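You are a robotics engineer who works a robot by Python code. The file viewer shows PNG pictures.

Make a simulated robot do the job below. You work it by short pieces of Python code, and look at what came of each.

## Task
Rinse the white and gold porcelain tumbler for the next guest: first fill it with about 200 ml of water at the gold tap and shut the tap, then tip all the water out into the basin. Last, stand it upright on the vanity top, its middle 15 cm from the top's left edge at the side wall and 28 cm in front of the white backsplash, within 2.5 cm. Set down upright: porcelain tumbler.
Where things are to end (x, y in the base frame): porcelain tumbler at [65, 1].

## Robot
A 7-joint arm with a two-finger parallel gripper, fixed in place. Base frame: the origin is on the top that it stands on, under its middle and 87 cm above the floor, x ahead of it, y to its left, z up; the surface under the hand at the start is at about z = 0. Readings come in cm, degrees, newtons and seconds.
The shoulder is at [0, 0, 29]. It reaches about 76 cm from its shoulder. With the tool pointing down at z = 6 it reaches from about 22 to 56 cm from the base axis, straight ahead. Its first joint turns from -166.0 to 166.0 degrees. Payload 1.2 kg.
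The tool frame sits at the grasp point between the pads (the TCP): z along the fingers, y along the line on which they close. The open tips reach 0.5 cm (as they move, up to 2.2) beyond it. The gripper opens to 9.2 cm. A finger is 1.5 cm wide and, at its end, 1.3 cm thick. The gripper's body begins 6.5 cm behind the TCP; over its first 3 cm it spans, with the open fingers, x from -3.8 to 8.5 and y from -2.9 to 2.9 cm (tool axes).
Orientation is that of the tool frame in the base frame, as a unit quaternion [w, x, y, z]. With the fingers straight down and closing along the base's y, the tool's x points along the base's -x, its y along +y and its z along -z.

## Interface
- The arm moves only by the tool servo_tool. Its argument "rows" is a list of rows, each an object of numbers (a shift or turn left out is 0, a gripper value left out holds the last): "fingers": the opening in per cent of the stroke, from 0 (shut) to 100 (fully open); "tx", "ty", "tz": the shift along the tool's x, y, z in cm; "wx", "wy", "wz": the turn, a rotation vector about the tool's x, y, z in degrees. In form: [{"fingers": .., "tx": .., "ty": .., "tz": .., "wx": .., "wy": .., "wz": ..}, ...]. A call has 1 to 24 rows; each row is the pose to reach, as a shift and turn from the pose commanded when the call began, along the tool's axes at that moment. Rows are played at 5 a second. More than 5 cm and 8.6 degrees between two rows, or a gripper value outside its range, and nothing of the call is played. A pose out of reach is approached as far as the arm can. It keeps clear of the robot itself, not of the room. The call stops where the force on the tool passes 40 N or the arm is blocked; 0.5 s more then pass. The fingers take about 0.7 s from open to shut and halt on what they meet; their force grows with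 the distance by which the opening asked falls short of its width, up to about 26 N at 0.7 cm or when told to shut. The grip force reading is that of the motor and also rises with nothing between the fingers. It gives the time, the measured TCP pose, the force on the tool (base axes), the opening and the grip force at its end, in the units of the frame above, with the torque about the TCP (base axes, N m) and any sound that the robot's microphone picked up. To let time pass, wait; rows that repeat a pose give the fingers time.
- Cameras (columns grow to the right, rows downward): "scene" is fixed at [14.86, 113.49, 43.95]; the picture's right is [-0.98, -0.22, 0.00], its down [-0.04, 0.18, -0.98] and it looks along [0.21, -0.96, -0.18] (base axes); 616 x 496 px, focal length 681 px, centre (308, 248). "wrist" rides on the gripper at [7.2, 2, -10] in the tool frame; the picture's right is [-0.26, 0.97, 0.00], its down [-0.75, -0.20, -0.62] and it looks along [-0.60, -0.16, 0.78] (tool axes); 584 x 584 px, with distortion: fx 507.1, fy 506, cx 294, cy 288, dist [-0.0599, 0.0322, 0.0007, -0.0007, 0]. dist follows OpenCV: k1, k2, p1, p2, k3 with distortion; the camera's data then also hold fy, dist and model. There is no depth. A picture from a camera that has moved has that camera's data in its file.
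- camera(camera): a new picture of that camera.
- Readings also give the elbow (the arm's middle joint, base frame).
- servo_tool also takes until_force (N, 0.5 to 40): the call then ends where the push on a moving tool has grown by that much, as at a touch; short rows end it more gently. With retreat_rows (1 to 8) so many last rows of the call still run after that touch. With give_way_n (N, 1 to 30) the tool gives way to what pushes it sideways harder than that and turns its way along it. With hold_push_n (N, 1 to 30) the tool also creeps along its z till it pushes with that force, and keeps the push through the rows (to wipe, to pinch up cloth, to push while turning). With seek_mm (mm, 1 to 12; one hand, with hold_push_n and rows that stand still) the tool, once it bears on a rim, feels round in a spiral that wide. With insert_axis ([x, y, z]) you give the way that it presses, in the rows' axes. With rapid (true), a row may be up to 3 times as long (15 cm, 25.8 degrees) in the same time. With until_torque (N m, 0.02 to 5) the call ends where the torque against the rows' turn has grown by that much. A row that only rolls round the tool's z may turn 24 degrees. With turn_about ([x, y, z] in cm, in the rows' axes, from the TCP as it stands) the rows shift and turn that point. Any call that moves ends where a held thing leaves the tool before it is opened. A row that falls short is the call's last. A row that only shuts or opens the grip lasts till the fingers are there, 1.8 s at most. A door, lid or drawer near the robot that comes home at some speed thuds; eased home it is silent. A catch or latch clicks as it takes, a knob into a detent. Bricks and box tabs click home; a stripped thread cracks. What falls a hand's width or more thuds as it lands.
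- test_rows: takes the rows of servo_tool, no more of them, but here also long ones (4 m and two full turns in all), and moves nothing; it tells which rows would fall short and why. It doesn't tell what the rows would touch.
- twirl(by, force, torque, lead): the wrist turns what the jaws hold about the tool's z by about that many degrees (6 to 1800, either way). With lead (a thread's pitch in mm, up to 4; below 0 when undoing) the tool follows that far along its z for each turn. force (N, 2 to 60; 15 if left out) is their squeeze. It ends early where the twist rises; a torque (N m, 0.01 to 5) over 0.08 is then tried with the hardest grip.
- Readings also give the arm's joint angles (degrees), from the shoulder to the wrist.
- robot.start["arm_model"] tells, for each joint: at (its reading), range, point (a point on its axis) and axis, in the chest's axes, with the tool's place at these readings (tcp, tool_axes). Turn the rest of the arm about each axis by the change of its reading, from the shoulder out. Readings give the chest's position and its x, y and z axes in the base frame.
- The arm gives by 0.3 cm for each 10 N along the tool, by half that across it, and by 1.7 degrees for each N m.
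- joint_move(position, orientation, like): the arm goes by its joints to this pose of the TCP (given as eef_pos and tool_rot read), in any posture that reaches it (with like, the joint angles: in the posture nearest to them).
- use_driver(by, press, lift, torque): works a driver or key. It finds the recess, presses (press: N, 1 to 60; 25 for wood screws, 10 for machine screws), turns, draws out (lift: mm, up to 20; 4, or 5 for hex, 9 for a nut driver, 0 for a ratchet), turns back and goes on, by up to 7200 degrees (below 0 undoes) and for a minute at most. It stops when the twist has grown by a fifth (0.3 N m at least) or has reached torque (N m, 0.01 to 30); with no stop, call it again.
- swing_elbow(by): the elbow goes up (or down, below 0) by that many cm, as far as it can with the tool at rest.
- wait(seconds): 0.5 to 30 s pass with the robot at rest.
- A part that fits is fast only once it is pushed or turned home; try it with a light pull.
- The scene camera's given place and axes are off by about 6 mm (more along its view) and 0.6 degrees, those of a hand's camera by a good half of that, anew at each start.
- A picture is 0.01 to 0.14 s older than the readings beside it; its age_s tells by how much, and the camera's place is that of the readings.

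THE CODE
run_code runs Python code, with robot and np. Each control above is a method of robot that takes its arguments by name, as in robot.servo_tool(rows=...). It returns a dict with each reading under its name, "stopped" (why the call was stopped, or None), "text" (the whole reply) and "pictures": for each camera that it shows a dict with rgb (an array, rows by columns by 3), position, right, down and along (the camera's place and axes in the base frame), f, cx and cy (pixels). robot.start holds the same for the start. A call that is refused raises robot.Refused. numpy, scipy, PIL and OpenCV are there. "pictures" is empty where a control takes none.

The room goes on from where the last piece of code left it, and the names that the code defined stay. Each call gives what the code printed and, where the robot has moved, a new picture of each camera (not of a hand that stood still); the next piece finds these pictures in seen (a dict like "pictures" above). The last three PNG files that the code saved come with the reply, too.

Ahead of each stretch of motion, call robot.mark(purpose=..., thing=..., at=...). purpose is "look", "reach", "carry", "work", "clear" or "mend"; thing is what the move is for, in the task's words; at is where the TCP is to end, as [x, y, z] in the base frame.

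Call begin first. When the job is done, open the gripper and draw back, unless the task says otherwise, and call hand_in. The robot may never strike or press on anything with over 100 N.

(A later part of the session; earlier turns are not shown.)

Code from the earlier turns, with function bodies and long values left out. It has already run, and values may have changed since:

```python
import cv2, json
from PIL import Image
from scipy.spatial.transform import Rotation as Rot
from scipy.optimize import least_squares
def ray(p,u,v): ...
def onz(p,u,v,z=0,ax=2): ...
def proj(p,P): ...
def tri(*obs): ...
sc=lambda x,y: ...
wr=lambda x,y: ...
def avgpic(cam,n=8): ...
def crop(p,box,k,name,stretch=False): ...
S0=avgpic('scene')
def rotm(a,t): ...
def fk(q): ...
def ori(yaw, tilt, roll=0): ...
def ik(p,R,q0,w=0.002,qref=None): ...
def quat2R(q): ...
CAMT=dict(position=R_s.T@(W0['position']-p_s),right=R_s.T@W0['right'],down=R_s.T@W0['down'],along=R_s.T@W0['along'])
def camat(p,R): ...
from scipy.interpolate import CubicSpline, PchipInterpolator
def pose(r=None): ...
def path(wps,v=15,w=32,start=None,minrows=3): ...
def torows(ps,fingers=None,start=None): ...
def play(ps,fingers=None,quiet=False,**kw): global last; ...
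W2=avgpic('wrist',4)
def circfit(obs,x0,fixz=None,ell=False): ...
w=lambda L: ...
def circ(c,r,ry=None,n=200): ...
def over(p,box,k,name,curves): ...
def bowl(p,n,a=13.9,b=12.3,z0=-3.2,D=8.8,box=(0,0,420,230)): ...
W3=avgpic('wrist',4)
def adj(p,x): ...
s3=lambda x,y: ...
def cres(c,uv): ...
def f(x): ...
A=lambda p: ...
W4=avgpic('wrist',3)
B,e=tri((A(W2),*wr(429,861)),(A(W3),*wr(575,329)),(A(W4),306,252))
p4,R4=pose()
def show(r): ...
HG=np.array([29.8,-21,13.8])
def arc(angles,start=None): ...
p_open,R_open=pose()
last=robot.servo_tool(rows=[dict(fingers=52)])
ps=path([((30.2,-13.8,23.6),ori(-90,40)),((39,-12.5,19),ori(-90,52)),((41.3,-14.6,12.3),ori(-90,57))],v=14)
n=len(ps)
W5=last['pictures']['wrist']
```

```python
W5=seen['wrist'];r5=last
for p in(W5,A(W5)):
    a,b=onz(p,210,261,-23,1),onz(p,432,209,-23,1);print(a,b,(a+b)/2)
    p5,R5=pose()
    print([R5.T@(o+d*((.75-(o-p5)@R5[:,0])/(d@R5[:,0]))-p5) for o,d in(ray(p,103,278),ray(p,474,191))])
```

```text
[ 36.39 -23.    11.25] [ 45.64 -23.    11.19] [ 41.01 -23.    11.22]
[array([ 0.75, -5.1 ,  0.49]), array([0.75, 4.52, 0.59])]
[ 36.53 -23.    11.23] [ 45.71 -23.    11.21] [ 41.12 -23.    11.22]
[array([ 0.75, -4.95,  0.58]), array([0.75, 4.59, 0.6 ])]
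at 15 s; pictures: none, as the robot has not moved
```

```python
robot.mark(purpose='reach',thing='porcelain tumbler',at=[41.3,-22.5,7.3])
show(play(path([((41.3,-22.55,7.3),ori(-90,57))],v=10),quiet=True));r_pre=last
last=robot.servo_tool(rows=[dict(fingers=62)]);show(last);r_grip=last
```

```text
16.7 p [41.08, -22.49, 7.33] F [-0.1, 0.0, -0.2] T [0.0, 0.02, -0.01] w 9.16 0.0 q [-3.6, 65.6, -9.2, 88.9, 51.7, 16.5, 70.0] stop None []
17.6 p [41.17, -22.38, 7.42] F [0.4, 0.2, 0.7] T [0.06, -0.08, 0.08] w 7.03 25.9 q [-3.8, 65.7, -9.3, 88.5, 51.8, 17.0, 69.5] stop None ['mean force: [0.24, 0.55, 0.55]']
at 18 s; pictures: scene, wrist
```

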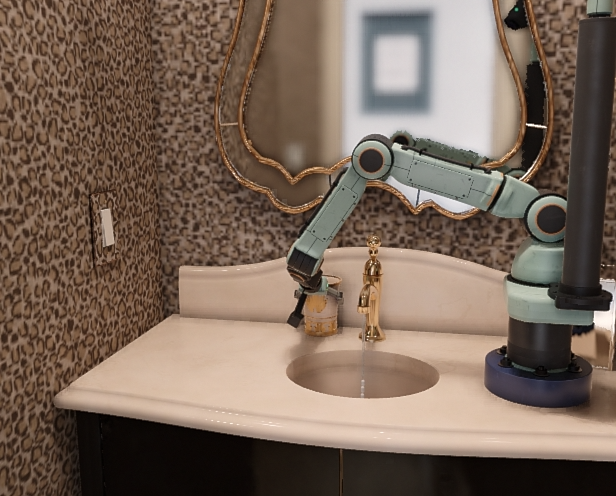

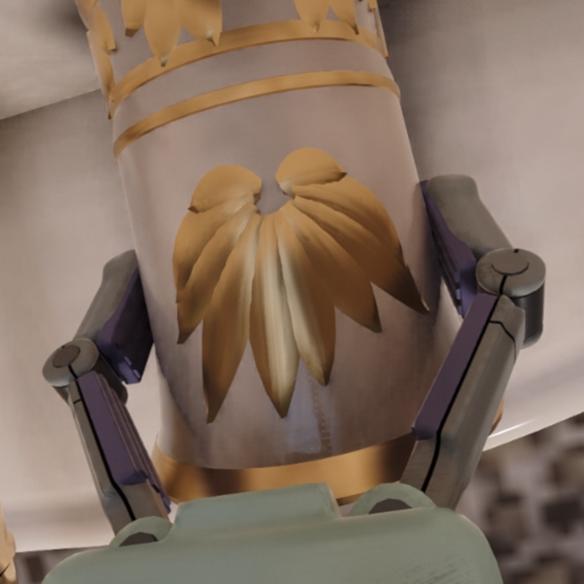

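```python
W6=seen['wrist'];S6=seen['scene']
pg,Rg=pose(r_grip)
cup=np.vstack([circ((pg[0],-22.8,z),r,n=24) for z,r in[(0,3.5),(3.5,3.5),(7.3,3.7),(9.8,4),(11.25,4.55)]])
CUP=(cup-pg)@Rg
def boxp(c,h): return np.array([[c[0]+a*h[0],c[1]+b*h[1],c[2]+d*h[2]] for a in(-1,0,1) for b in(-1,0,1) for d in(-1,0,1)])
def hand(wd):
    k=wd/2
    camb=boxp((0,0,0),(1.4,1.4,1.3))@np.array([CAMT['right'],CAMT['down'],CAMT['along']])+CAMT['position']-1.2*CAMT['along']
    return np.vstack([boxp((0,k+.65,-.8),(.75,.65,2)),boxp((0,-k-.65,-.8),(.75,.65,2)),boxp((0,k+1,-3),(.9,.8,.8)),boxp((0,-k-1,-3),(.9,.8,.8)),boxp((-.9,0,-8.3),(2.9,2.9,1.8)),boxp((0,0,-16),(2.7,2.7,6)),camb])
def seg(P,a,b):
    a=np.array(a,float);d=np.array(b)-a;t=np.clip((P-a)@d/(d@d),0,1);return np.linalg.norm(P-a-t[:,None]*d,axis=1)
def dtap(P):
    X=29.8;return np.min([seg(P,(X,-6.8,10.2),(X,-8.5,11.8))-1.4,seg(P,(X,-8.5,11.8),(X,-12,12.2))-1.3,seg(P,(X,-12,12.2),(X,-21,9))-1.5,seg(P,(X,-21,0),(X,-21,15))-2.3,seg(P,(X,-21,16),(X,-18.2,20.2))-1.6],0)
def dtop(P):
    Q=P-[29.6,-1.45,0];rho=np.hypot(Q[:,0]/13.5,Q[:,1]/11.8);ins=(1-rho)*11.8
    bw=(1-np.sqrt(rho**2+(np.minimum(Q[:,2]+3.2,0)/8.8)**2))*np.where(Q[:,2]<-3.2,9.5,11.8)
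    return np.minimum(np.where(Q[:,2]>0,np.hypot(Q[:,2],np.maximum(ins,0)),bw),P[:,1]+27.5)
def clear(ps,wd=7.2,cupm=None):
    H=hand(wd)
    for p,R in ps:
        h=p+H@R.T;o=[dtap(h).min(),dtop(h).min(),seg(h,(29.8,-6.8,9),(29.8,-6.8,-11)).min()]
        if cupm is not None: c=p+cupm@R.T;o+=[dtap(c).min(),dtop(c).min(),seg(c,(29.8,-6.8,9),(29.8,-6.8,-11)).min()]
        print(p,np.array(o))
psA=path([((41.2,-20,9.2),ori(-90,57)),((40,-6.5,9.2),ori(-90,55)),((36.8,-1.2,7.6),ori(-90,53)),((33.3,-.4,4.2),ori(-90,52)),((31,-.5,3.8),ori(-90,52))],v=13)
clear(psA,cupm=CUP)
h=pg+hand(7)@Rg.T;print(proj(A(S6),h[-27:]).max(0),proj(A(S6),h[-27:]).min(0))
```

```text
[ 41.19 -21.73   8.07] [ 3.73  4.35 10.31  4.59  0.64 14.85]
[ 41.2  -20.39   9.13] [ 4.02  5.7  10.03  4.59  1.69 14.08]
[ 41.17 -18.11   9.2 ] [ 4.33  6.8   9.44  4.78  1.74 12.5 ]
[ 41.05 -15.59   9.2 ] [ 4.35  6.9   7.94  5.41  1.72 10.79]
[ 40.85 -12.96   9.2 ] [4.25 6.99 6.38 5.1  1.7  9.2 ]
[ 40.57 -10.33   9.2 ] [3.97 7.08 5.52 4.81 1.68 7.78]
[40.22 -7.82  9.2 ] [3.69 7.18 5.24 4.63 1.65 6.82]
[39.72 -5.46  9.13] [3.75 7.26 5.02 4.37 1.56 6.27]
[38.5  -2.96  8.58] [3.43 6.91 4.51 3.73 1.35 5.6 ]
[36.96 -1.28  7.7 ] [3.97 6.23 4.69 2.84 2.28 4.69]
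[35.36 -0.68  6.02] [5.02 4.7  4.76 1.9  3.56 3.28]
[33.45 -0.4   4.25] [6.48 3.05 4.99 1.93 4.38 2.18]
[31.88 -0.43  3.87] [6.9  2.68 5.19 1.88 4.98 1.44]
[31.  -0.5  3.8] [7.12 2.61 5.45 1.89 5.43 1.32]
[304.6  329.72] [283.7  307.49]
at 18 s; pictures: none, as the robot has not moved
```

```python
robot.mark(purpose='carry',thing='porcelain tumbler',at=[29.8,-5.6,3.5])
show(play(psA,quiet=True))
last=robot.wait(seconds=2);show(last);r_empty=last
```

```text
20.9 p [31.43, -0.65, 3.71] F [-0.5, 0.2, -1.9] T [0.02, -0.02, 0.0] w 7.64 25.9 q [-24.9, 63.3, 10.7, 106.8, 62.2, 28.0, 99.0] stop None []
23.0 p [31.45, -0.65, 3.72] F [0.5, 0.6, -2.0] T [0.0, -0.03, -0.02] w 7.64 26.4 q [-24.8, 63.3, 10.7, 106.7, 62.2, 28.1, 98.9] stop None ['mean force: [-0.14, -0.05, -2.34]']
at 23 s; pictures: scene, wrist
```

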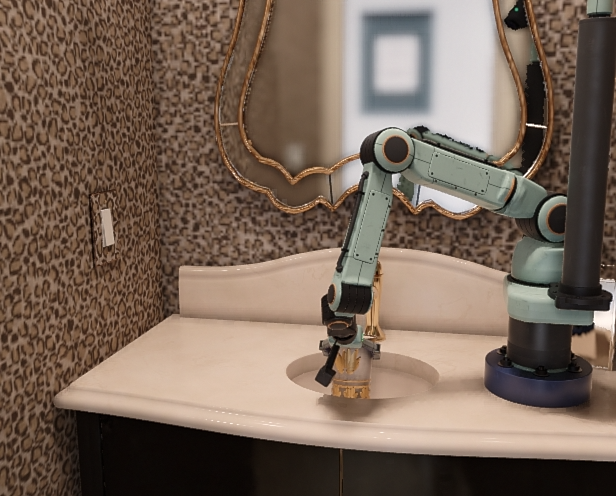

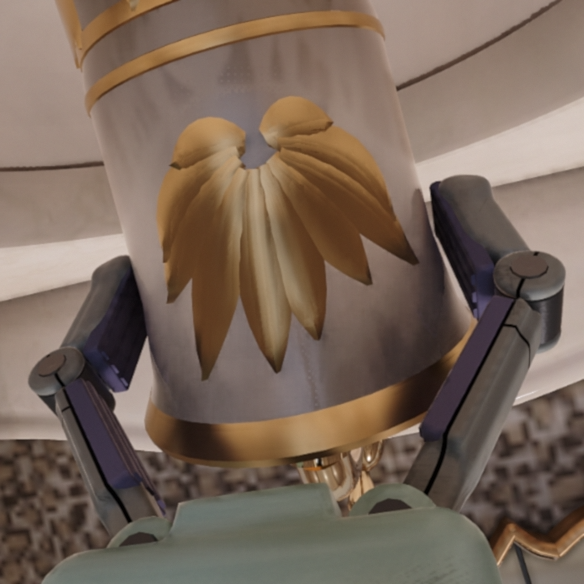

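```python
W7=seen['wrist'];S7=seen['scene']
f5=[(231,160),(250,195),(292,190),(314,171),(345,141),(380,141),(285,75),(240,77),(328,55)]
f6=[(178,343),(210,423),(283,418),(326,386),(380,333),(427,311),(268,213),(189,210),(346,173)]
f7=[(168,303),(204,381),(276,374),(319,340),(371,285),(418,263),(253,168),(171,166),(333,123)]
prof=lambda z:np.interp(z,[0,3.6,7.25,9.8,11.2],[3.52,3.55,3.7,3.97,4.52])
C0=np.array([41.12,-22.8,0]);FP=[]
for q in f5:
    o,d=ray(A(W5),*q);t=np.linspace(12,24,2400);P=o+t[:,None]*d-C0;FP.append(P[np.argmax(np.hypot(P[:,0],P[:,1])<prof(P[:,2]))])
FP=np.array(FP);print(FP)
def cuppose(W,fq,r):
    p,R=pose(r)
    g=lambda x:(proj(A(W),(FP-[0,0,7.3])@Rot.from_rotvec(x[3:],degrees=True).as_matrix().T+p+x[:3])-fq).ravel()
    o=least_squares(g,np.zeros(6));print('offset',o.x[:3],'tool',R.T@o.x[:3],'rot',o.x[3:],'rms',np.sqrt(np.mean(o.fun**2)));return p+o.x[:3],Rot.from_rotvec(o.x[3:],degrees=True).as_matrix()
ims=[]
for W,S,fq,r in[(W6,S6,f6,r_grip),(W7,S7,f7,r_empty)]:
    c,Rc=cuppose(W,fq,r);cs=[circ((0,0,z-7.3),prof(z),n=90)@Rc.T+c for z in(0,3.6,10.5,11.2)]
    ims.append(over(W,(0,0,584,584),1,None,cs))
Image.fromarray(np.hstack(ims)).save('a.png')
crop(S7,(290,300,410,420),8,'b.png');crop(W7,(0,100,584,584),2,'c.png');
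```

```text
[[-1.86  3.3   8.14]
 [-1.42  3.67  9.47]
 [ 0.01  3.96  9.68]
 [ 0.82  3.82  9.25]
 [ 1.96  3.29  8.48]
 [ 3.1   2.27  8.6 ]
 [ 0.57  3.6   6.03]
 [-0.88  3.52  5.66]
 [ 2.03  3.01  5.59]]
offset [-0.29 -0.11 -0.13] tool [ 0.05 -0.28  0.16] rot [ 1.36 -0.17 -2.68] rms 2.9585082409146435
offset [-0.43  0.   -1.34] tool [ 1.07 -0.43  0.81] rot [11.82  0.9  -2.22] rms 2.9680501445954315
at 23 s; pictures: a.png, b.png, c.png
```

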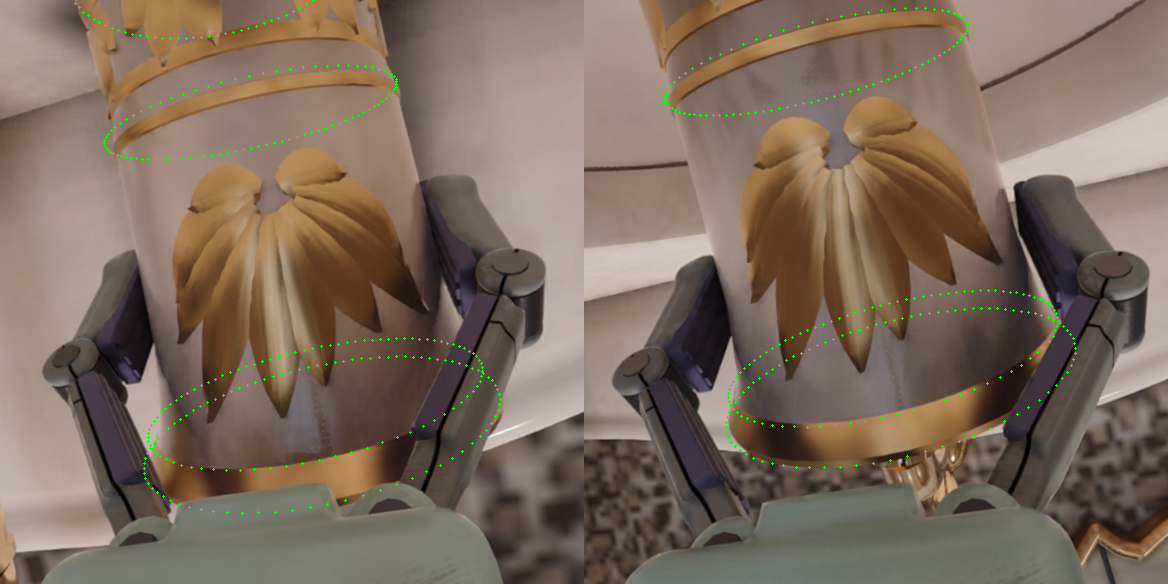

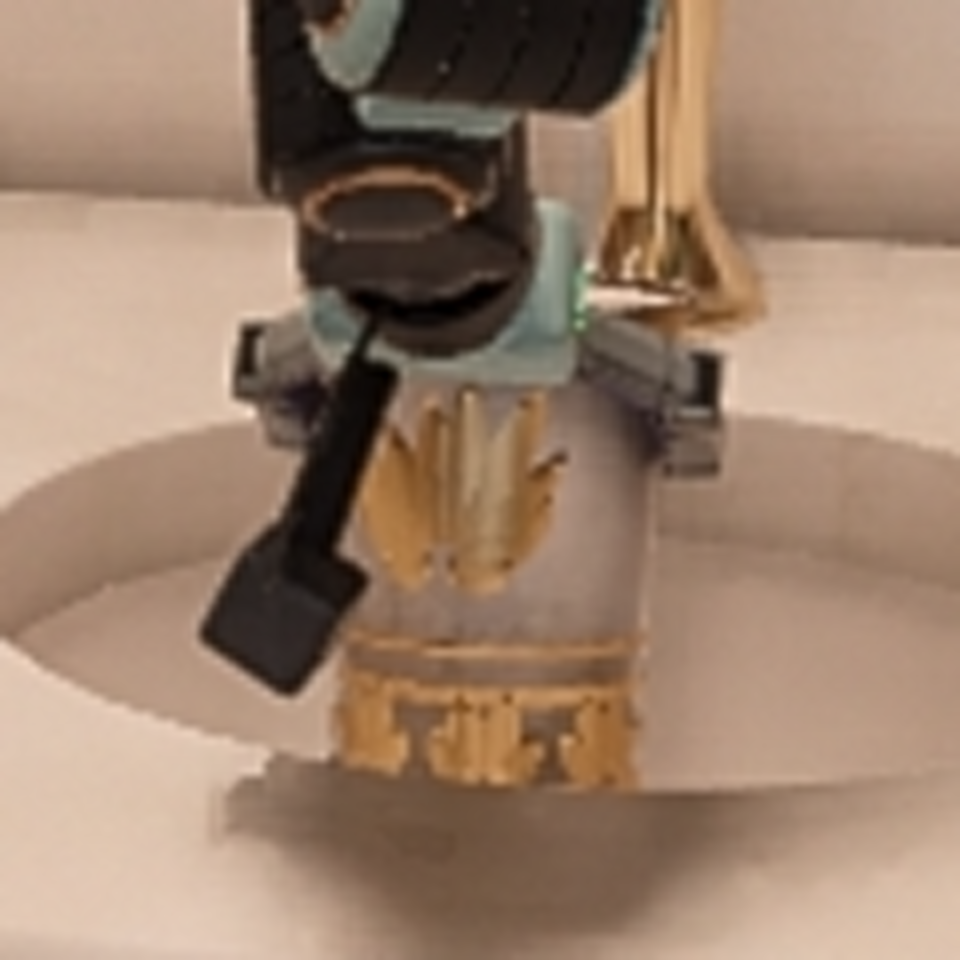

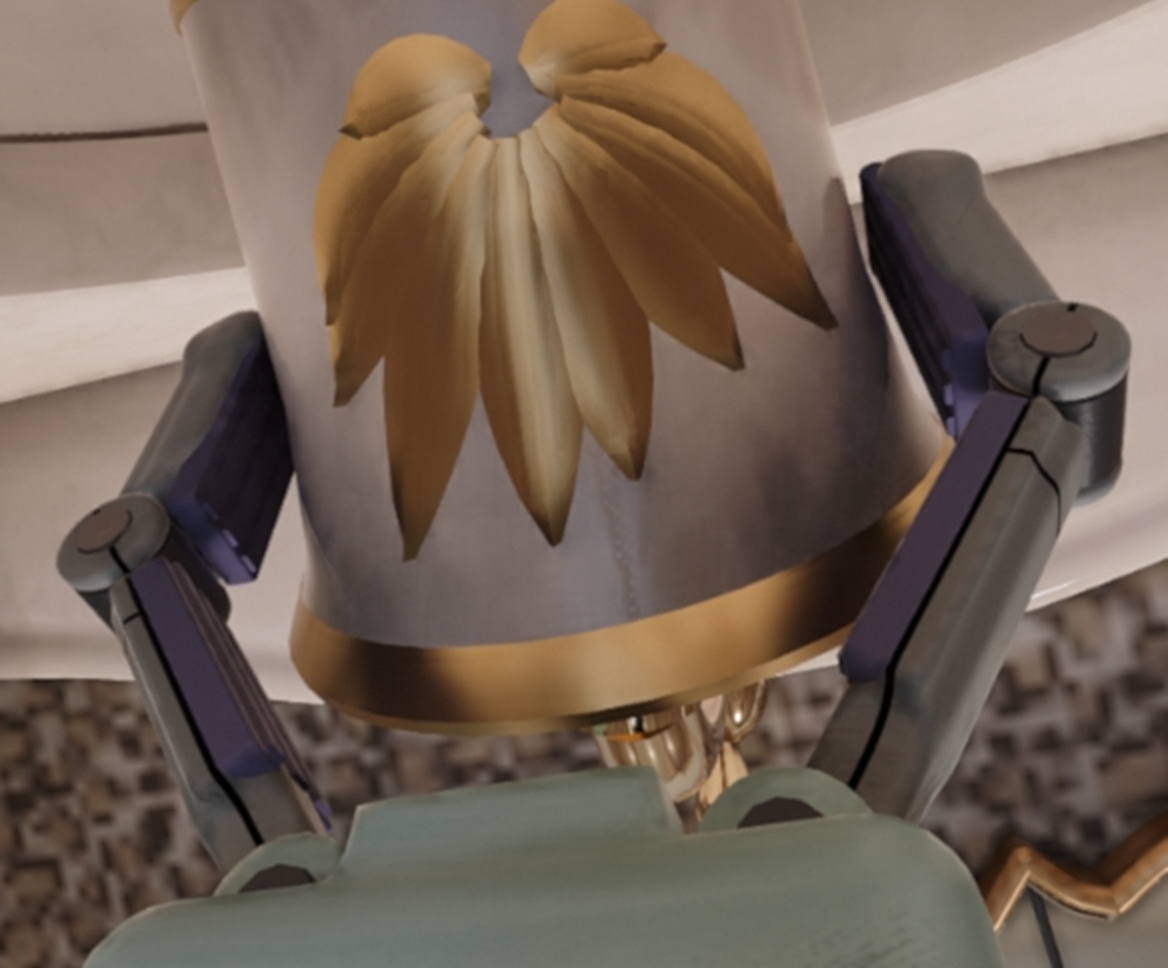

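```python
import re
def meanF(r): return np.array(json.loads(re.search(r'mean force: (\[.*?\])',r['text']).group(1)))
robot.mark(purpose='work',thing='porcelain tumbler',at=[29.9,-5.9,4.6])
tA=last['time_s']
psIn=path([((29.9,-5.9,4.6),ori(-90,59))],v=10)
show(play(psIn,quiet=True))
t0=last['time_s']-0.95
data=[(0,2.34,2.0)]
def est():
    D=np.array(data);wt=np.sqrt(D[:,2]);c=np.linalg.lstsq(np.c_[np.ones(len(D)),D[:,0]]*wt[:,None],D[:,1]*wt,rcond=None)[0];return c[0],c[1]/9.81*1000
dur=1.0;final=False
while True:
    last=robot.wait(seconds=dur);F=meanF(last);t=last['time_s']-t0
    data.append((t-dur/2,-F[2],dur));F0,q=est();print(round(t,1),F,last['width'],last['torque'],'q',round(q,1),'V',round(q*t))
    if final or t>45 or abs(last['width']-7.64)>0.5 or (t>10 and q<2): break
    rem=(200/q-t-0.85) if q>0 else 99
    if len(data)>2 or -F[2]>3.2:
        if rem<0.3: break
        if rem<1.6: dur=max(0.5,rem-0.1);final=True
tB=last['time_s']
show(play(path([((30.9,-0.1,4.9),ori(-90,59))],v=10),quiet=True));tC=last['time_s']
last=robot.wait(seconds=2);show(last);r_full=last;print(tA,t0,tB,tC,est())
```

```text
24.5 p [29.6, -6.03, 4.57] F [0.3, -0.1, -1.8] T [0.03, -0.01, 0.03] w 7.64 26.0 q [-22.5, 63.9, 7.4, 114.0, 63.1, 22.6, 102.3] stop None []
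1.9 [-0.17  0.12 -2.85] 7.64 [-0.03, -0.01, 0.0] q 35.9 V 70
3.1 [-0.04  0.21 -2.88] 7.64 [-0.01, 0.0, 0.0] q 23.6 V 72
4.1 [-0.02  0.14 -3.11] 7.64 [-0.01, -0.01, 0.0] q 21.4 V 89
5.2 [ 0.29  0.24 -3.21] 7.64 [-0.02, 0.0, 0.0] q 18.9 V 99
6.2 [ 0.02 -0.24 -3.75] 7.64 [-0.01, 0.02, -0.02] q 21.9 V 137
7.3 [ 0.    0.01 -3.84] 7.64 [0.0, 0.01, -0.03] q 21.9 V 161
8.2 [ 0.03 -0.12 -4.04] 7.64 [0.04, -0.01, 0.04] q 21.8 V 180
33.4 p [31.06, -0.07, 4.72] F [-0.3, -0.3, -4.1] T [0.02, -0.02, 0.0] w 7.64 25.8 q [-30.2, 66.4, 8.2, 102.8, 68.0, 33.1, 97.1] stop None []
35.4 p [31.09, -0.07, 4.72] F [-0.2, -0.2, -4.5] T [-0.01, 0.02, 0.03] w 7.64 26.0 q [-30.3, 66.4, 8.2, 102.8, 68.0, 33.1, 97.1] stop None ['mean force: [0.08, 0.05, -4.09]']
23.0 23.55 31.8 33.4 (np.float64(2.370605019467075), np.float64(21.816134929323788))
at 36 s; pictures: scene, wrist
```

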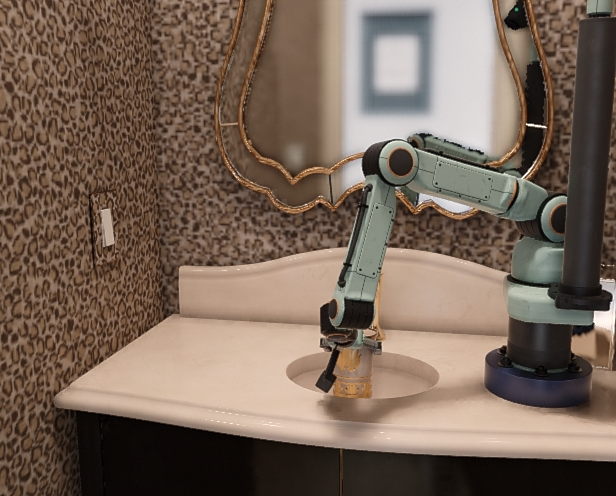

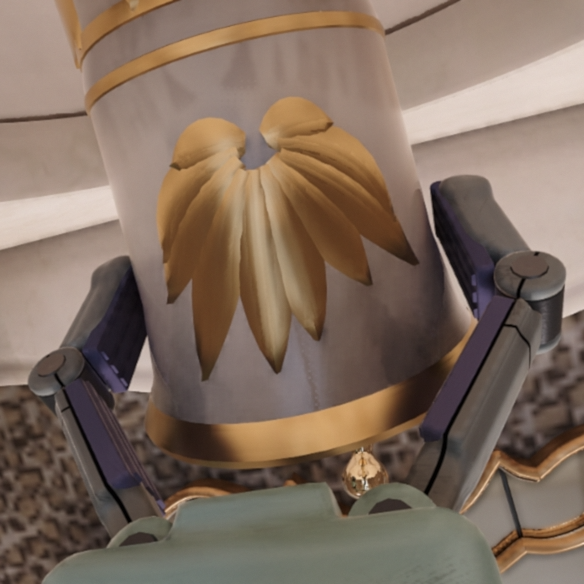

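```python
last=robot.wait(seconds=4);show(last)
Tin=8.85
D=np.array(data+[(Tin,4.09,2),(Tin,-meanF(last)[2],4)]);wt=np.sqrt(D[:,2]);M=np.c_[np.ones(len(D)),D[:,0]]*wt[:,None]
c=np.linalg.lstsq(M,D[:,1]*wt,rcond=None)[0];print(c,c[1]*Tin/9.81*1000,0.13*np.sqrt(np.linalg.inv(M.T@M)[1,1])*Tin/9.81*1000)
```

```text
42.7 p [31.09, -0.07, 4.72] F [0.1, 0.2, -4.4] T [0.02, 0.0, -0.04] w 7.64 25.8 q [-30.3, 66.4, 8.2, 102.8, 68.0, 33.1, 97.1] stop None ['mean force: [0.02, -0.07, -4.27]']
[2.38 0.21] 187.36018334865622 9.192736109154444
at 43 s; pictures: scene, wrist
```

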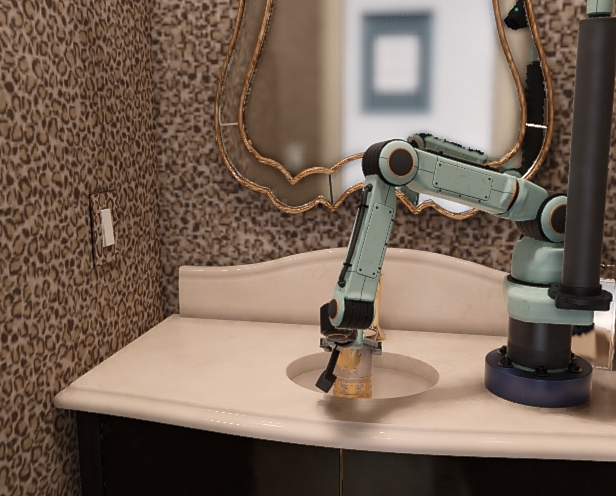

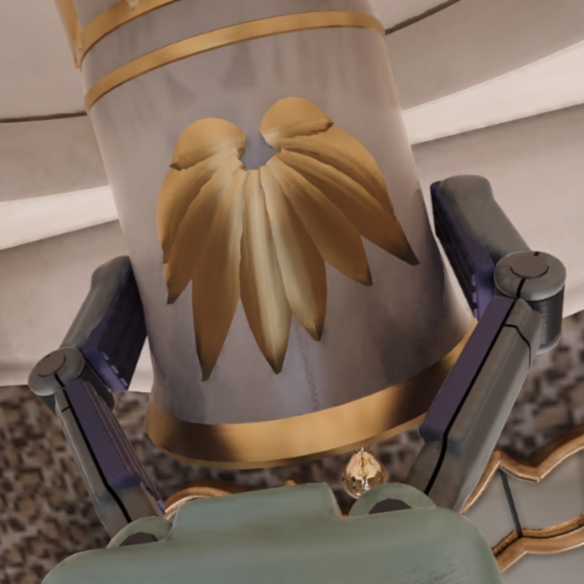

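```python
R59=ori(-90,59)
dip=[(np.array(p),R59) for p in[(30.9,-.9,4.7),(30.5,-2.6,4.7),(30.2,-4.2,4.7),(30.1,-4.9,4.7),(30.2,-4.2,4.7),(30.6,-2.6,4.7),(31.2,-1,4.8)]]
rest=path([((32.6,.3,5.6),R59),((35.3,.2,9),ori(-90,61)),((38.6,-2.6,11),ori(-90,62)),((42,-11,11),ori(-90,62.5)),((42.5,-15,9.8),ori(-90,62.5))],v=12,start=dip[-1])
psB=dip+rest
H=hand(7.7);m=min(min(dtap(p+H@R.T).min(),dtop(p+H@R.T).min()) for p,R in psB)
CUP2=(cup-[pg[0],-22.8,8.6]+[0,-.2,0])@ori(-90,62.5)
m2=min(min(dtap(p+CUP2@R.T).min(),dtop(p+CUP2@R.T).min()) for p,R in psB);print(len(psB),m,m2)
if m>1 and m2>1 and len(psB)<=24:
    robot.mark(purpose='carry',thing='porcelain tumbler',at=[42.5,-15,8.6])
    show(play(psB,quiet=True))
    p,R=pose()
    show(play([(np.array([42.5,-15,z]),ori(-90,62.5)) for z in np.arange(p[2]-.35,8.05,-.25)],quiet=True,until_force=3.5))
```

```text
20 1.693222373376158 1.1999999999999975
47.2 p [42.32, -15.08, 9.7] F [-0.5, 0.5, -5.0] T [0.03, -0.01, -0.02] w 7.64 26.1 q [-17.0, 66.9, -11.8, 85.4, 59.3, 27.4, 71.3] stop None []
49.0 p [42.59, -15.08, 8.69] F [-0.1, -0.7, -4.3] T [-0.01, 0.0, -0.01] w 7.64 25.5 q [-16.7, 68.9, -11.7, 83.8, 59.1, 27.3, 71.8] stop stopped in row 6: the force on the tool changed by as much as was asked; the commanded pose now lies on the row's line, as far along as the tool got ["stopped in row 6: the force on the tool changed by as much as was asked; the commanded pose now lies on the row's line, as far along as the tool got"]
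at 49 s; pictures: scene, wrist
```

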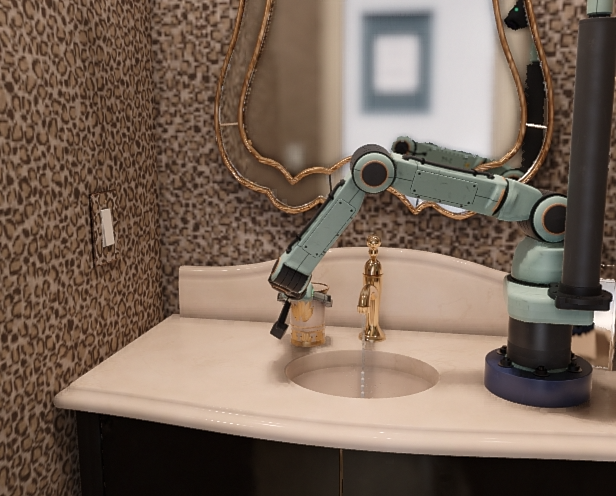

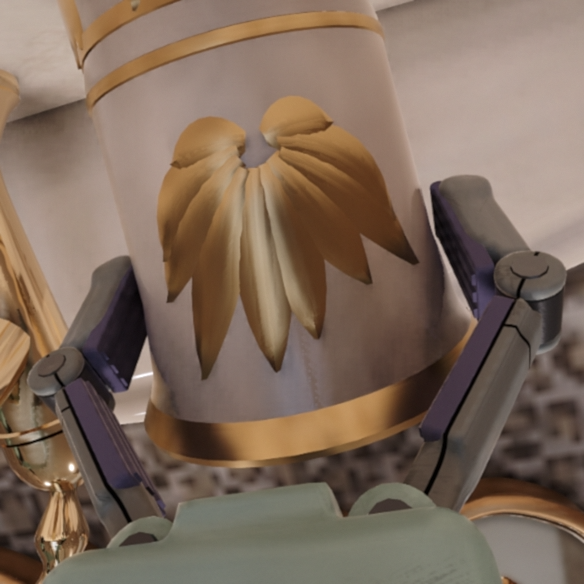

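```python
p_set,R_set=pose()
robot.mark(purpose='clear',thing='porcelain tumbler',at=[42.5,-8.8,11.9])
show(play([(p_set-[0,0,.12],R_set)]*2,fingers=[80,100],quiet=True));r_set=last
robot.mark(purpose='reach',thing='gold tap lever',at=[29.7,-17.8,21.2])
ps=path([((42.5,-8.8,11.9),ori(-90,62)),((39.5,-8.8,19.5),ori(-90,48)),((31,-13,25),ori(-90,35)),((29.7,-15.8,24.2),R_open),((29.7,-17.8,21.2),R_open)],v=13)
n=len(ps);H=hand(9.2);print(n,min(dtap(p+H@R.T).min() for p,R in ps))
if last['width']>9:
    show(play(ps,fingers=np.interp(np.arange(n),[0,5,n-3],[100,100,54]),quiet=True))
```

```text
49.8 p [42.47, -14.93, 8.71] F [-0.4, -0.1, 0.3] T [-0.02, -0.02, 0.0] w 9.18 0.0 q [-16.8, 68.8, -11.6, 84.3, 58.9, 26.6, 72.0] stop None []
15 2.903188013540665
53.3 p [29.54, -17.79, 21.26] F [-0.3, -0.7, 1.0] T [-0.01, 0.04, -0.03] w 4.91 0.2 q [-0.6, 17.6, -9.8, 123.3, 34.3, 29.3, 61.9] stop None []
at 53 s; pictures: scene, wrist
```

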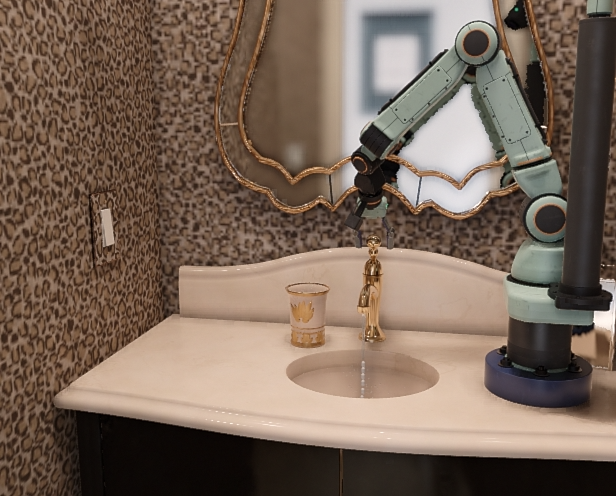

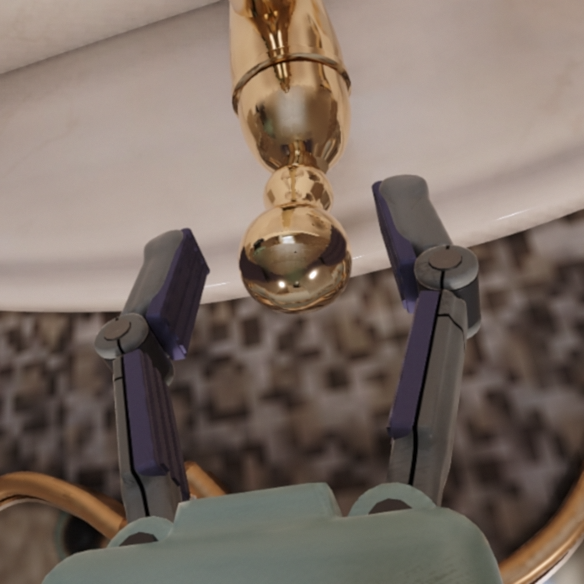

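```python
S8=seen['scene']
robot.mark(purpose='work',thing='gold tap lever',at=[29.7,-16.8,20.6])
last=robot.servo_tool(rows=[dict(fingers=26)]);show(last)
show(play(arc([-2,-4,-6,-7.3,-8.3,-9.2,-10]),quiet=True,until_force=10))
crop(robot.camera(camera='scene')['pictures']['scene'],(280,200,460,400),5,'a.png');
```

```text
54.6 p [29.58, -17.75, 21.28] F [0.4, 0.1, -0.3] T [0.03, 0.01, 0.02] w 2.9 15.3 q [-0.7, 17.6, -9.8, 123.3, 34.3, 29.2, 61.9] stop None ['mean force: [0.53, 0.39, 0.27]']
57.0 p [29.54, -16.89, 20.6] F [-2.9, -0.8, 0.7] T [-0.01, -0.04, -0.16] w 2.83 14.6 q [-7.1, 22.2, -8.0, 125.8, 44.4, 24.5, 68.6] stop stopped in row 7: the force on the tool changed by as much as was asked; the commanded pose now lies on the row's line, as far along as the tool got ["stopped in row 7: the force on the tool changed by as much as was asked; the commanded pose now lies on the row's line, as far along as the tool got"]
at 57 s; pictures: scene, wrist, a.png
```

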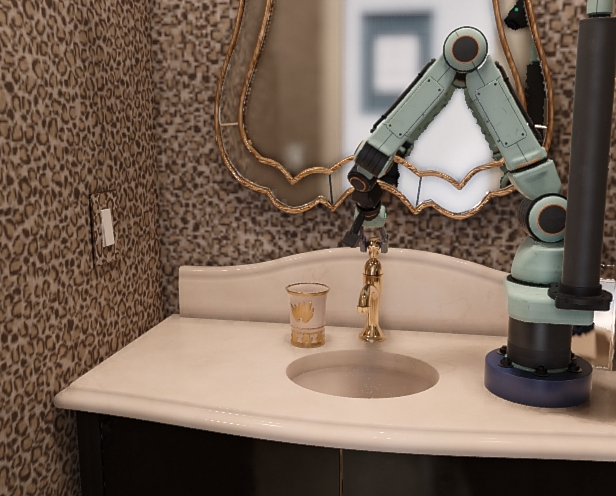

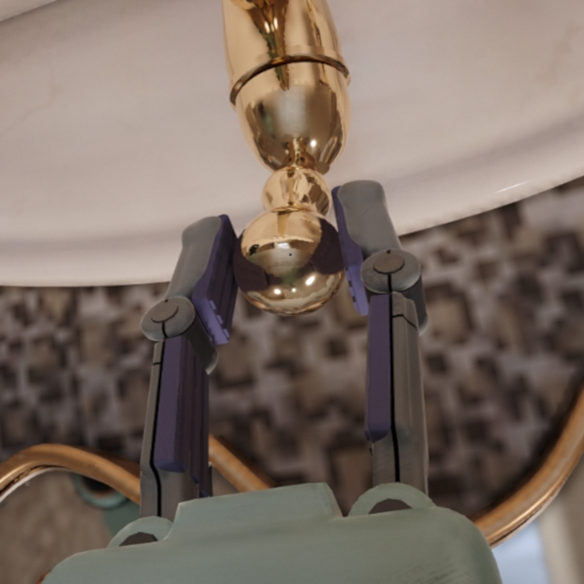

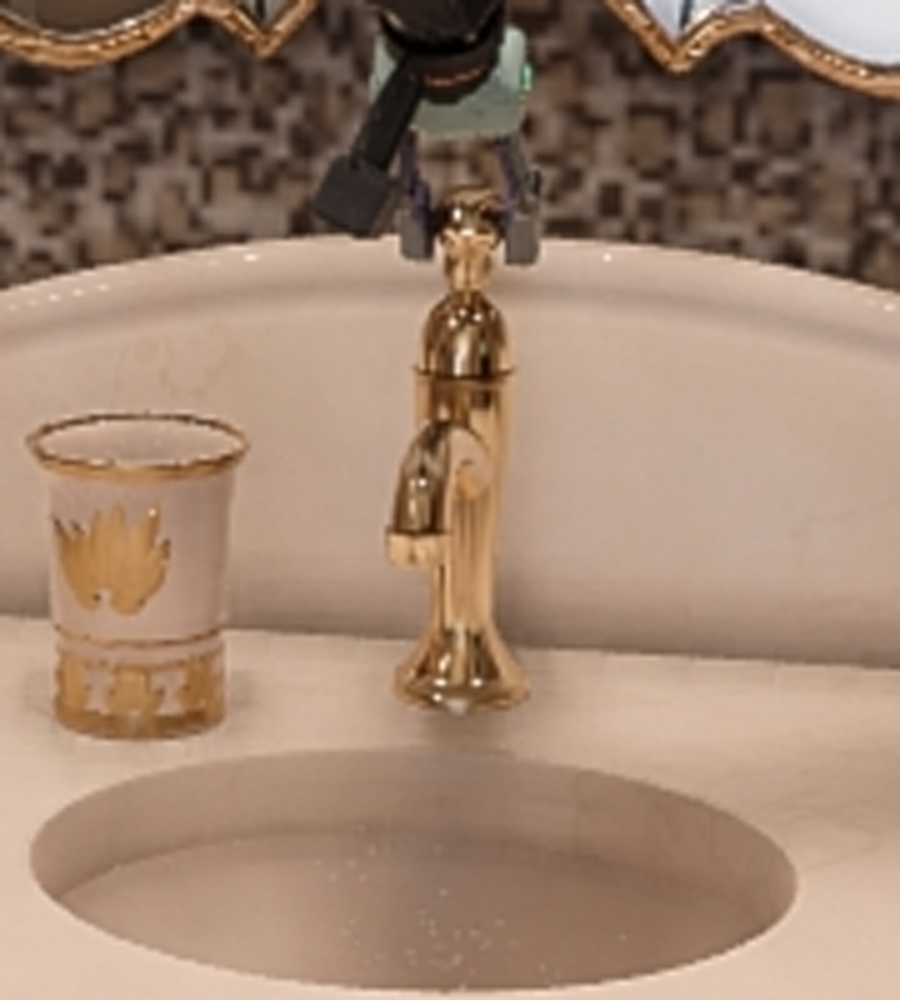

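```python
robot.mark(purpose='clear',thing='gold tap lever',at=[30.4,-12.6,23.2])
last=robot.servo_tool(rows=[dict(fingers=52)]);show(last)
robot.mark(purpose='reach',thing='porcelain tumbler',at=[42.4,-15,7.2])
ps=path([((30.4,-12.6,23.2),ori(-90,44)),((39.5,-8.5,18.5),ori(-90,53)),((42.4,-7.8,11.9),ori(-90,57))],v=14)
n=len(ps);show(play(ps,fingers=np.interp(np.arange(n),[0,2,n-4],[52,55,100]),quiet=True))
W9=avgpic('wrist',3);S9=avgpic('scene',6);r9=last
Image.fromarray(np.hstack([crop(S0,(345,228,400,400),6,None),crop(S9,(345,228,400,400),6,None),crop(S6,(345,228,400,400),6,None)])).save('a.png')
```

```text
57.7 p [29.68, -16.84, 20.55] F [-0.5, 0.0, 0.6] T [-0.02, 0.0, -0.01] w 4.81 0.1 q [-6.9, 22.1, -8.0, 125.5, 43.9, 24.6, 67.9] stop None ['mean force: [-1.3, -0.06, -0.08]']
60.5 p [42.37, -7.9, 12.0] F [0.6, -0.1, 0.1] T [0.01, -0.03, -0.04] w 9.16 0.1 q [-22.2, 61.2, -7.3, 84.8, 62.6, 35.4, 69.4] stop None []
at 60 s; pictures: scene, wrist, a.png
```

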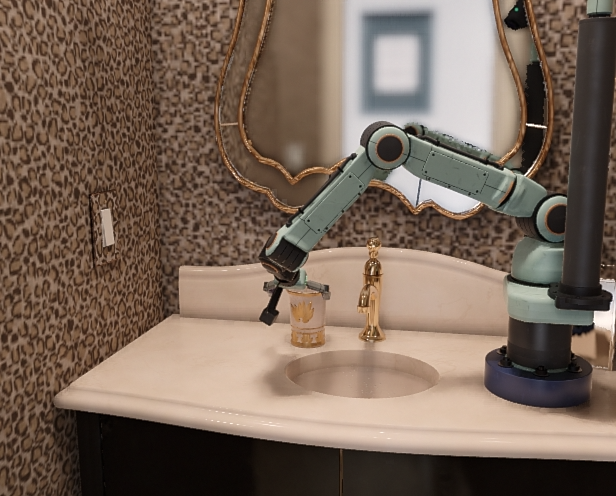

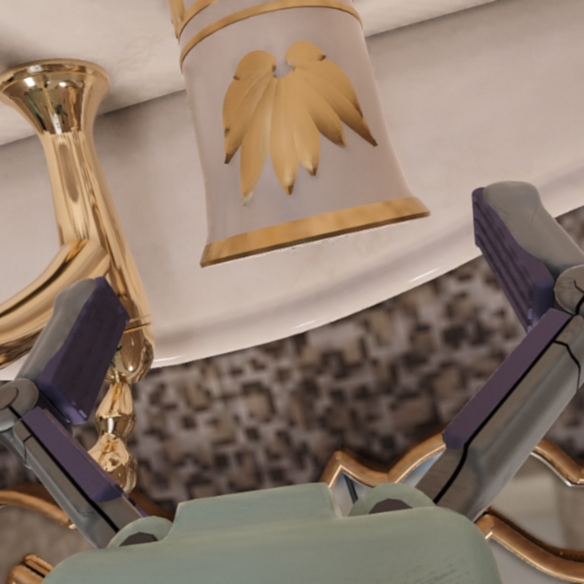

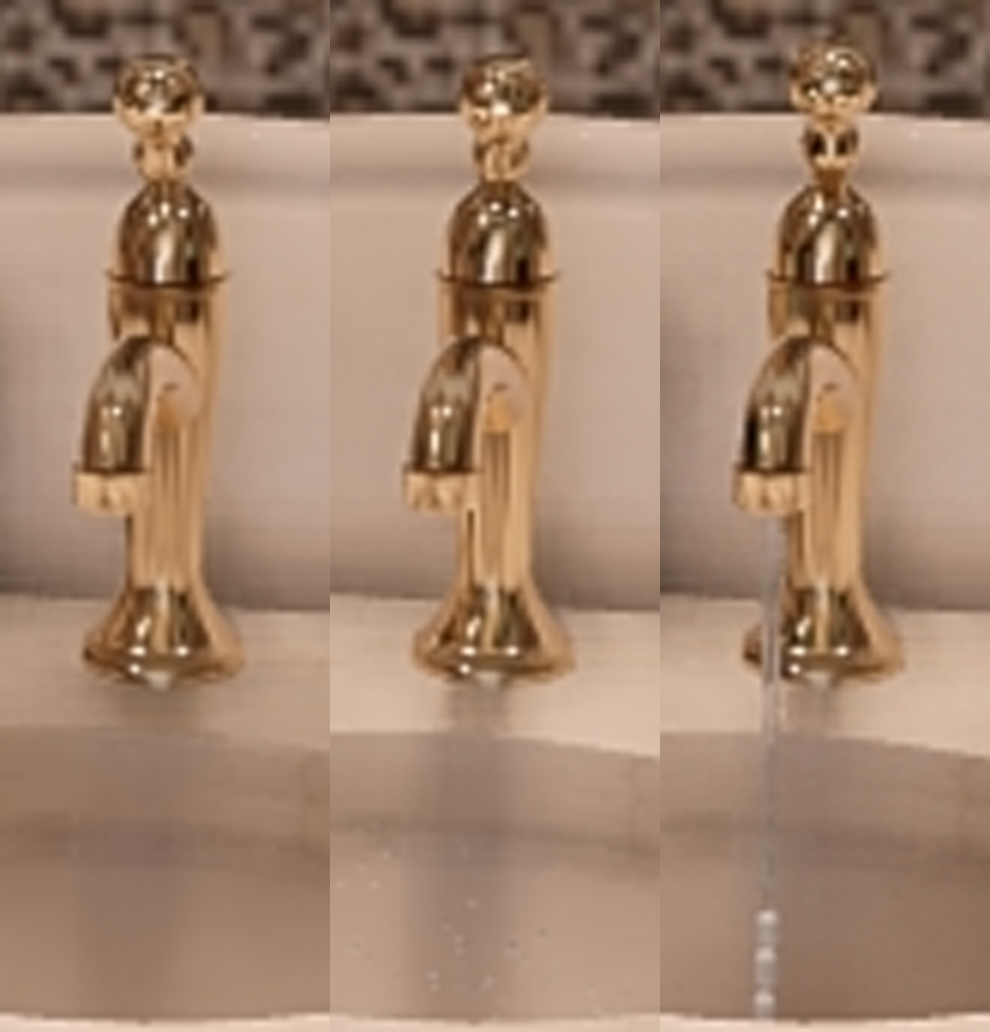

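```python
f9=[(226,164),(246,204),(289,196),(311,176),(342,146),(377,147),(282,77),(234,79),(326,55)]
c9,_=cuppose(W9,f9,r9);print(c9)
a,b=onz(A(W9),200,266,c9[1],1),onz(A(W9),430,213,c9[1],1);print(a,b,(a+b)/2)
TH=57
cupl=cup-[pg[0],-22.8,7.2]+[0,-.2,0]
CUP3=cupl@ori(-90,TH);AXT=np.array([0,0,1.])@ori(-90,TH);RIMT=np.array([0,-.2,4.0])@ori(-90,TH)
def lip(R):
    a=R@AXT;g=np.array([0,0,-1.]);d=g-(g@a)*a
    d=d/np.linalg.norm(d) if np.linalg.norm(d)>1e-3 else R[:,1]
    return R@RIMT+4.5*d,np.degrees(np.arccos(np.clip(a[2],-1,1))),d
H=hand(7.2)
for yaw in(-90,-75):
  q=np.array(last['joint angles'])
  for ro,t,L in[(-15,57,(35,2,12)),(-35,57,(31.5,1.5,8.5)),(-55,58,(30,0.5,5.5)),(-75,59,(30,0,4)),(-95,61,(30,0,3)),(-115,63,(30,0,2.5)),(-135,66,(30,0,2.5)),(-148,68,(30,0,2.5))]:
    R=ori(yaw,t,ro);l,an,d=lip(R);p=np.array(L)-l;q,e=ik(p,R,q);h=p+H@R.T;c=p+CUP3@R.T
    print(ro,round(an),p,d,np.array([dtap(h).min(),dtop(h).min(),dtap(c).min(),dtop(c).min()]),q.round(),round(e,2))
```

```text
offset [-0.28 -7.27 -4.71] tool [-0.08 -0.26  8.66] rot [ 1.94 -0.12 -1.04] rms 1.044926472281177
[ 42.09 -15.17   7.29]
[ 37.5  -15.17  11.23] [ 46.69 -15.17  11.22] [ 42.1  -15.17  11.22]
-15 13 [29.72  1.82  9.08] [ 0.97  0.07 -0.22] [6.12 6.56 3.36 5.58] [-34.  57.   7. 109.  65.  38.  83.] 0.0
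-35 29 [25.64  0.69  7.22] [ 0.86  0.15 -0.49] [7.07 4.78 2.01 3.18] [-35.  57.   9. 119.  60.  35.  75.] 0.0
-55 46 [24.16 -1.06  5.98] [ 0.67  0.2  -0.72] [6.53 4.37 1.47 1.92] [-35.  59.   8. 123.  57.  31.  60.] 0.0
-75 62 [24.73 -2.1   6.18] [ 0.43  0.19 -0.88] [4.32 6.02 0.73 2.47] [-35.  59.   5. 123.  56.  30.  39.] 0.0
-95 78 [25.78 -2.38  6.7 ] [ 0.17  0.1  -0.98] [1.63 6.4  1.36 3.21] [-37.  60.   2. 120.  57.  32.  16.] 0.0
-115 94 [27.1  -2.26  7.38] [-0.05 -0.04 -1.  ] [0.23 7.17 1.02 5.07] [-39.  61.  -2. 117.  57.  35.  -7.] 0.0
-135 109 [28.45 -1.71  8.18] [-0.2  -0.25 -0.95] [ 1.44  7.66 -0.59  7.8 ] [-43.  63.  -6. 113.  58.  39. -31.] 0.0
-148 117 [29.19 -1.19  8.48] [-0.23 -0.39 -0.89] [ 2.7   7.46 -0.66  8.28] [-45.  64.  -9. 109.  58.  41. -47.] 0.0
-15 13 [29.95  0.46  9.08] [ 0.92  0.32 -0.22] [3.84 6.56 2.13 7.18] [-36.  53.   7. 122.  62.  23.  84.] 0.0
-35 29 [26.05 -0.79  7.22] [ 0.79  0.37 -0.49] [5.04 4.78 1.15 3.99] [-37.  56.   8. 130.  59.  20.  75.] 0.0
-55 46 [24.76 -2.51  5.98] [ 0.59  0.37 -0.72] [4.77 4.37 0.48 2.35] [-37.  59.   7. 133.  58.  16.  60.] 0.0
-75 62 [25.46 -3.4   6.18] [ 0.36  0.29 -0.88] [2.57 6.02 0.4  2.43] [-37.  60.   5. 132.  58.  15.  39.] 0.0
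-95 78 [26.54 -3.39  6.7 ] [ 0.14  0.15 -0.98] [-0.07  6.84  0.71  3.1 ] [-38.  60.   3. 130.  58.  17.  16.] 0.0
-115 94 [27.78 -2.93  7.38] [-0.04 -0.06 -1.  ] [-0.05  7.57  0.52  4.98] [-40.  60.   1. 127.  59.  19.  -7.] 0.0
-135 109 [28.95 -2.05  8.18] [-0.13 -0.29 -0.95] [ 2.07  7.75 -0.75  7.72] [-43.  61.  -2. 123.  61.  23. -30.] 0.0
-148 117 [29.52 -1.36  8.48] [-0.12 -0.44 -0.89] [3.61 7.54 0.16 8.61] [-45.  62.  -3. 120.  61.  25. -44.] 0.0
at 60 s; pictures: none, as the robot has not moved
```

```python
robot.mark(purpose='reach',thing='porcelain tumbler',at=[42.4,-14.9,7.2])
show(play(path([((42.42,-14.9,7.2),ori(-90,57))],v=10),quiet=True))
last=robot.servo_tool(rows=[dict(fingers=62)]);show(last);r_grip2=last
psC=path([((42.3,-13.6,9.6),ori(-90,57)),((40,-2.5,10.2),ori(-90,57)),((34.5,2.2,9.8),ori(-90,57,-5)),((28,2.8,9),ori(-90,57,-18))],v=12)
def pourpose(ro):
    ks=[18,35,55,75,95,115,135,148]
    t=np.interp(ro,ks,[57,57,58,59,61,63,66,68]);R=ori(-90,t,-ro)
    L0=psC[-1][0]+lip(psC[-1][1])[0]
    L=PchipInterpolator(ks,np.array([L0,(30.3,3,8.8),(28.7,2.6,6),(27.8,2.2,4.2),(27.3,2.2,3),(27,2.2,2.3),(26.8,2.2,2),(26.6,2.2,2)]))(ro)
    return L-lip(R)[0],R
ros1=[22,28,35,42,48,53,58,62,66,70,74,78,82,86,90,94,98,102,107,113,121,130,140,147]
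psP=[pourpose(r) for r in ros1]
clear(psC+psP,cupm=CUP3)
print(robot.test_rows(rows=torows(psC[1::2]+psP[1::2]))['text'])
```

```text
62.3 p [42.3, -14.86, 7.22] F [0.4, -0.7, -0.1] T [-0.01, -0.02, 0.03] w 9.16 0.1 q [-13.6, 67.2, -8.3, 85.4, 55.8, 25.7, 72.9] stop None []
63.0 p [42.31, -14.86, 7.27] F [0.0, -0.3, 1.7] T [-0.02, 0.08, -0.04] w 7.09 25.9 q [-13.8, 67.4, -8.5, 85.3, 56.2, 25.7, 73.1] stop None ['mean force: [0.06, 0.13, 0.59]']
[ 42.31 -14.55   8.13] [ 5.71  5.55  8.19  6.51  0.91 10.76]
[ 42.3  -13.79   9.51] [ 5.61  7.    8.04  6.68  2.3  10.77]
[ 42.2  -12.11   9.81] [5.61 7.33 7.5  6.57 2.61 9.91]
[41.89 -9.81 10.  ] [5.29 7.51 6.87 6.42 2.8  8.91]
[41.39 -7.22 10.11] [5.05 7.63 6.67 6.09 2.91 8.02]
[40.76 -4.69 10.18] [4.7  7.69 6.18 6.03 2.98 7.54]
[40.03 -2.57 10.2 ] [4.63 7.71 6.14 5.9  3.   7.41]
[38.81 -0.69 10.15] [4.8  7.63 6.32 5.72 2.98 7.17]
[36.92  1.05 10.01] [5.28 7.46 6.79 5.39 3.43 6.78]
[34.83  2.12  9.83] [5.89 7.27 7.38 4.99 4.06 6.35]
[32.75  2.48  9.62] [6.18 7.04 7.66 4.48 4.79 5.77]
[30.47  2.71  9.34] [6.71 6.8  8.16 4.33 4.94 5.72]
[28.84  2.79  9.12] [7.32 6.58 8.76 4.24 4.55 5.74]
[28.   2.8  9. ] [7.7  6.44 9.   4.25 4.22 5.88]
[26.97  2.67  8.6 ] [7.89 6.   8.86 4.04 3.68 5.94]
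[25.61  2.46  8.06] [8.17 5.48 8.84 3.9  2.82 5.68]
[24.44  2.19  7.52] [8.68 5.08 9.   3.86 2.04 5.49]
[23.69  1.81  7.06] [8.91 4.8  9.09 3.78 1.49 5.27]
[23.23  1.45  6.73] [8.78 4.73 9.14 3.73 1.17 5.07]
[22.95  1.15  6.53] [8.59 4.81 9.18 3.74 0.97 4.96]
[22.75  0.88  6.42] [8.34 4.87 9.24 3.65 0.9  4.87]
[22.63  0.65  6.37] [8.1  4.69 9.27 3.57 0.82 4.79]
[22.55  0.44  6.35] [7.83 4.54 9.12 3.51 0.91 4.69]
[22.52  0.25  6.35] [7.53 4.43 8.84 3.49 0.84 4.57]
[22.52  0.12  6.37] [7.19 4.33 8.54 3.43 1.   4.51]
[22.57  0.03  6.41] [6.8  4.24 8.22 3.39 1.03 4.5 ]
[22.65 -0.04  6.46] [6.39 4.18 7.87 3.4  1.23 4.53]
[22.76 -0.1   6.52] [5.97 4.15 7.46 3.47 1.39 4.58]
[22.89 -0.14  6.59] [5.54 4.16 7.06 3.59 1.68 4.64]
[23.04 -0.17  6.67] [5.13 4.19 6.66 3.67 1.98 4.72]
[23.21 -0.18  6.77] [4.72 4.26 6.27 3.8  2.37 4.85]
[23.4  -0.18  6.86] [4.34 4.35 5.9  3.99 2.8  5.02]
[23.66 -0.15  6.98] [3.92 4.51 5.49 4.24 3.36 5.1 ]
[23.98 -0.09  7.13] [3.52 4.77 5.09 4.2  4.07 5.02]
[24.45  0.07  7.34] [3.25 4.96 4.82 4.07 5.12 4.89]
[24.98  0.32  7.55] [3.37 5.24 4.89 3.71 5.46 4.91]
[25.49  0.68  7.82] [3.65 5.68 5.31 2.98 5.31 4.23]
[25.76  0.97  7.96] [4.04 6.03 5.64 2.72 5.24 4.  ]
every row is in reach
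at 63 s; pictures: scene, wrist
```

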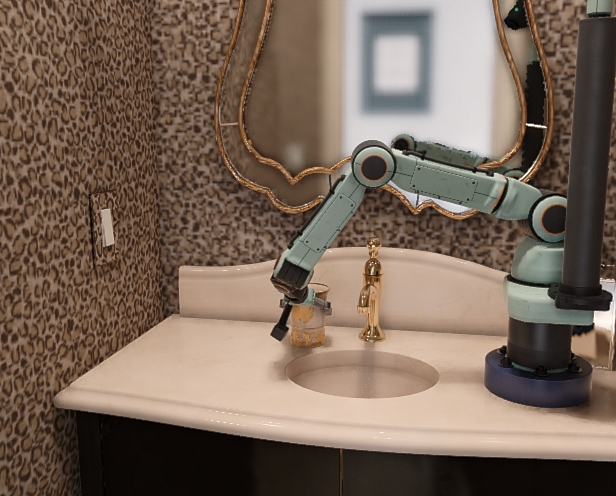

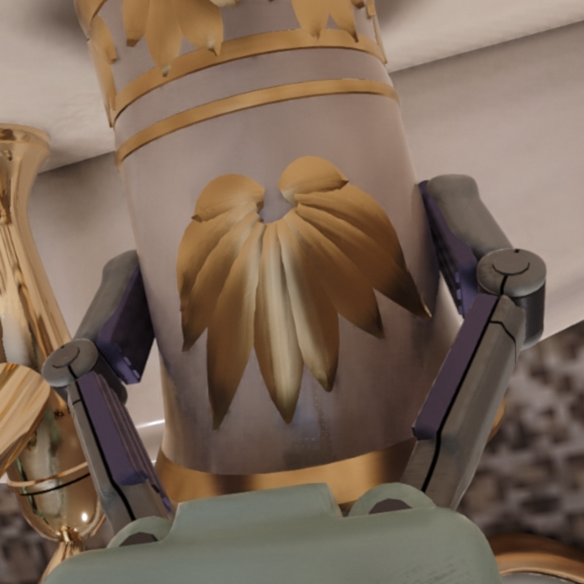

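```python
W10=seen['wrist']
robot.mark(purpose='carry',thing='porcelain tumbler',at=[28,2.8,9.4])
psC=path([((42.3,-13.8,9.9),ori(-90,57)),((40,-2.5,10.5),ori(-90,57)),((34.5,2.2,10.1),ori(-90,57,-5)),((28,2.8,9.4),ori(-90,57,-18))],v=11)
show(play(psC,quiet=True))
```

```text
66.6 p [28.29, 2.66, 9.48] F [-0.3, 0.0, -4.9] T [0.03, -0.04, -0.02] w 7.09 26.1 q [-35.5, 55.2, 8.7, 111.5, 65.2, 39.7, 82.1] stop None []
at 67 s; pictures: scene, wrist
```

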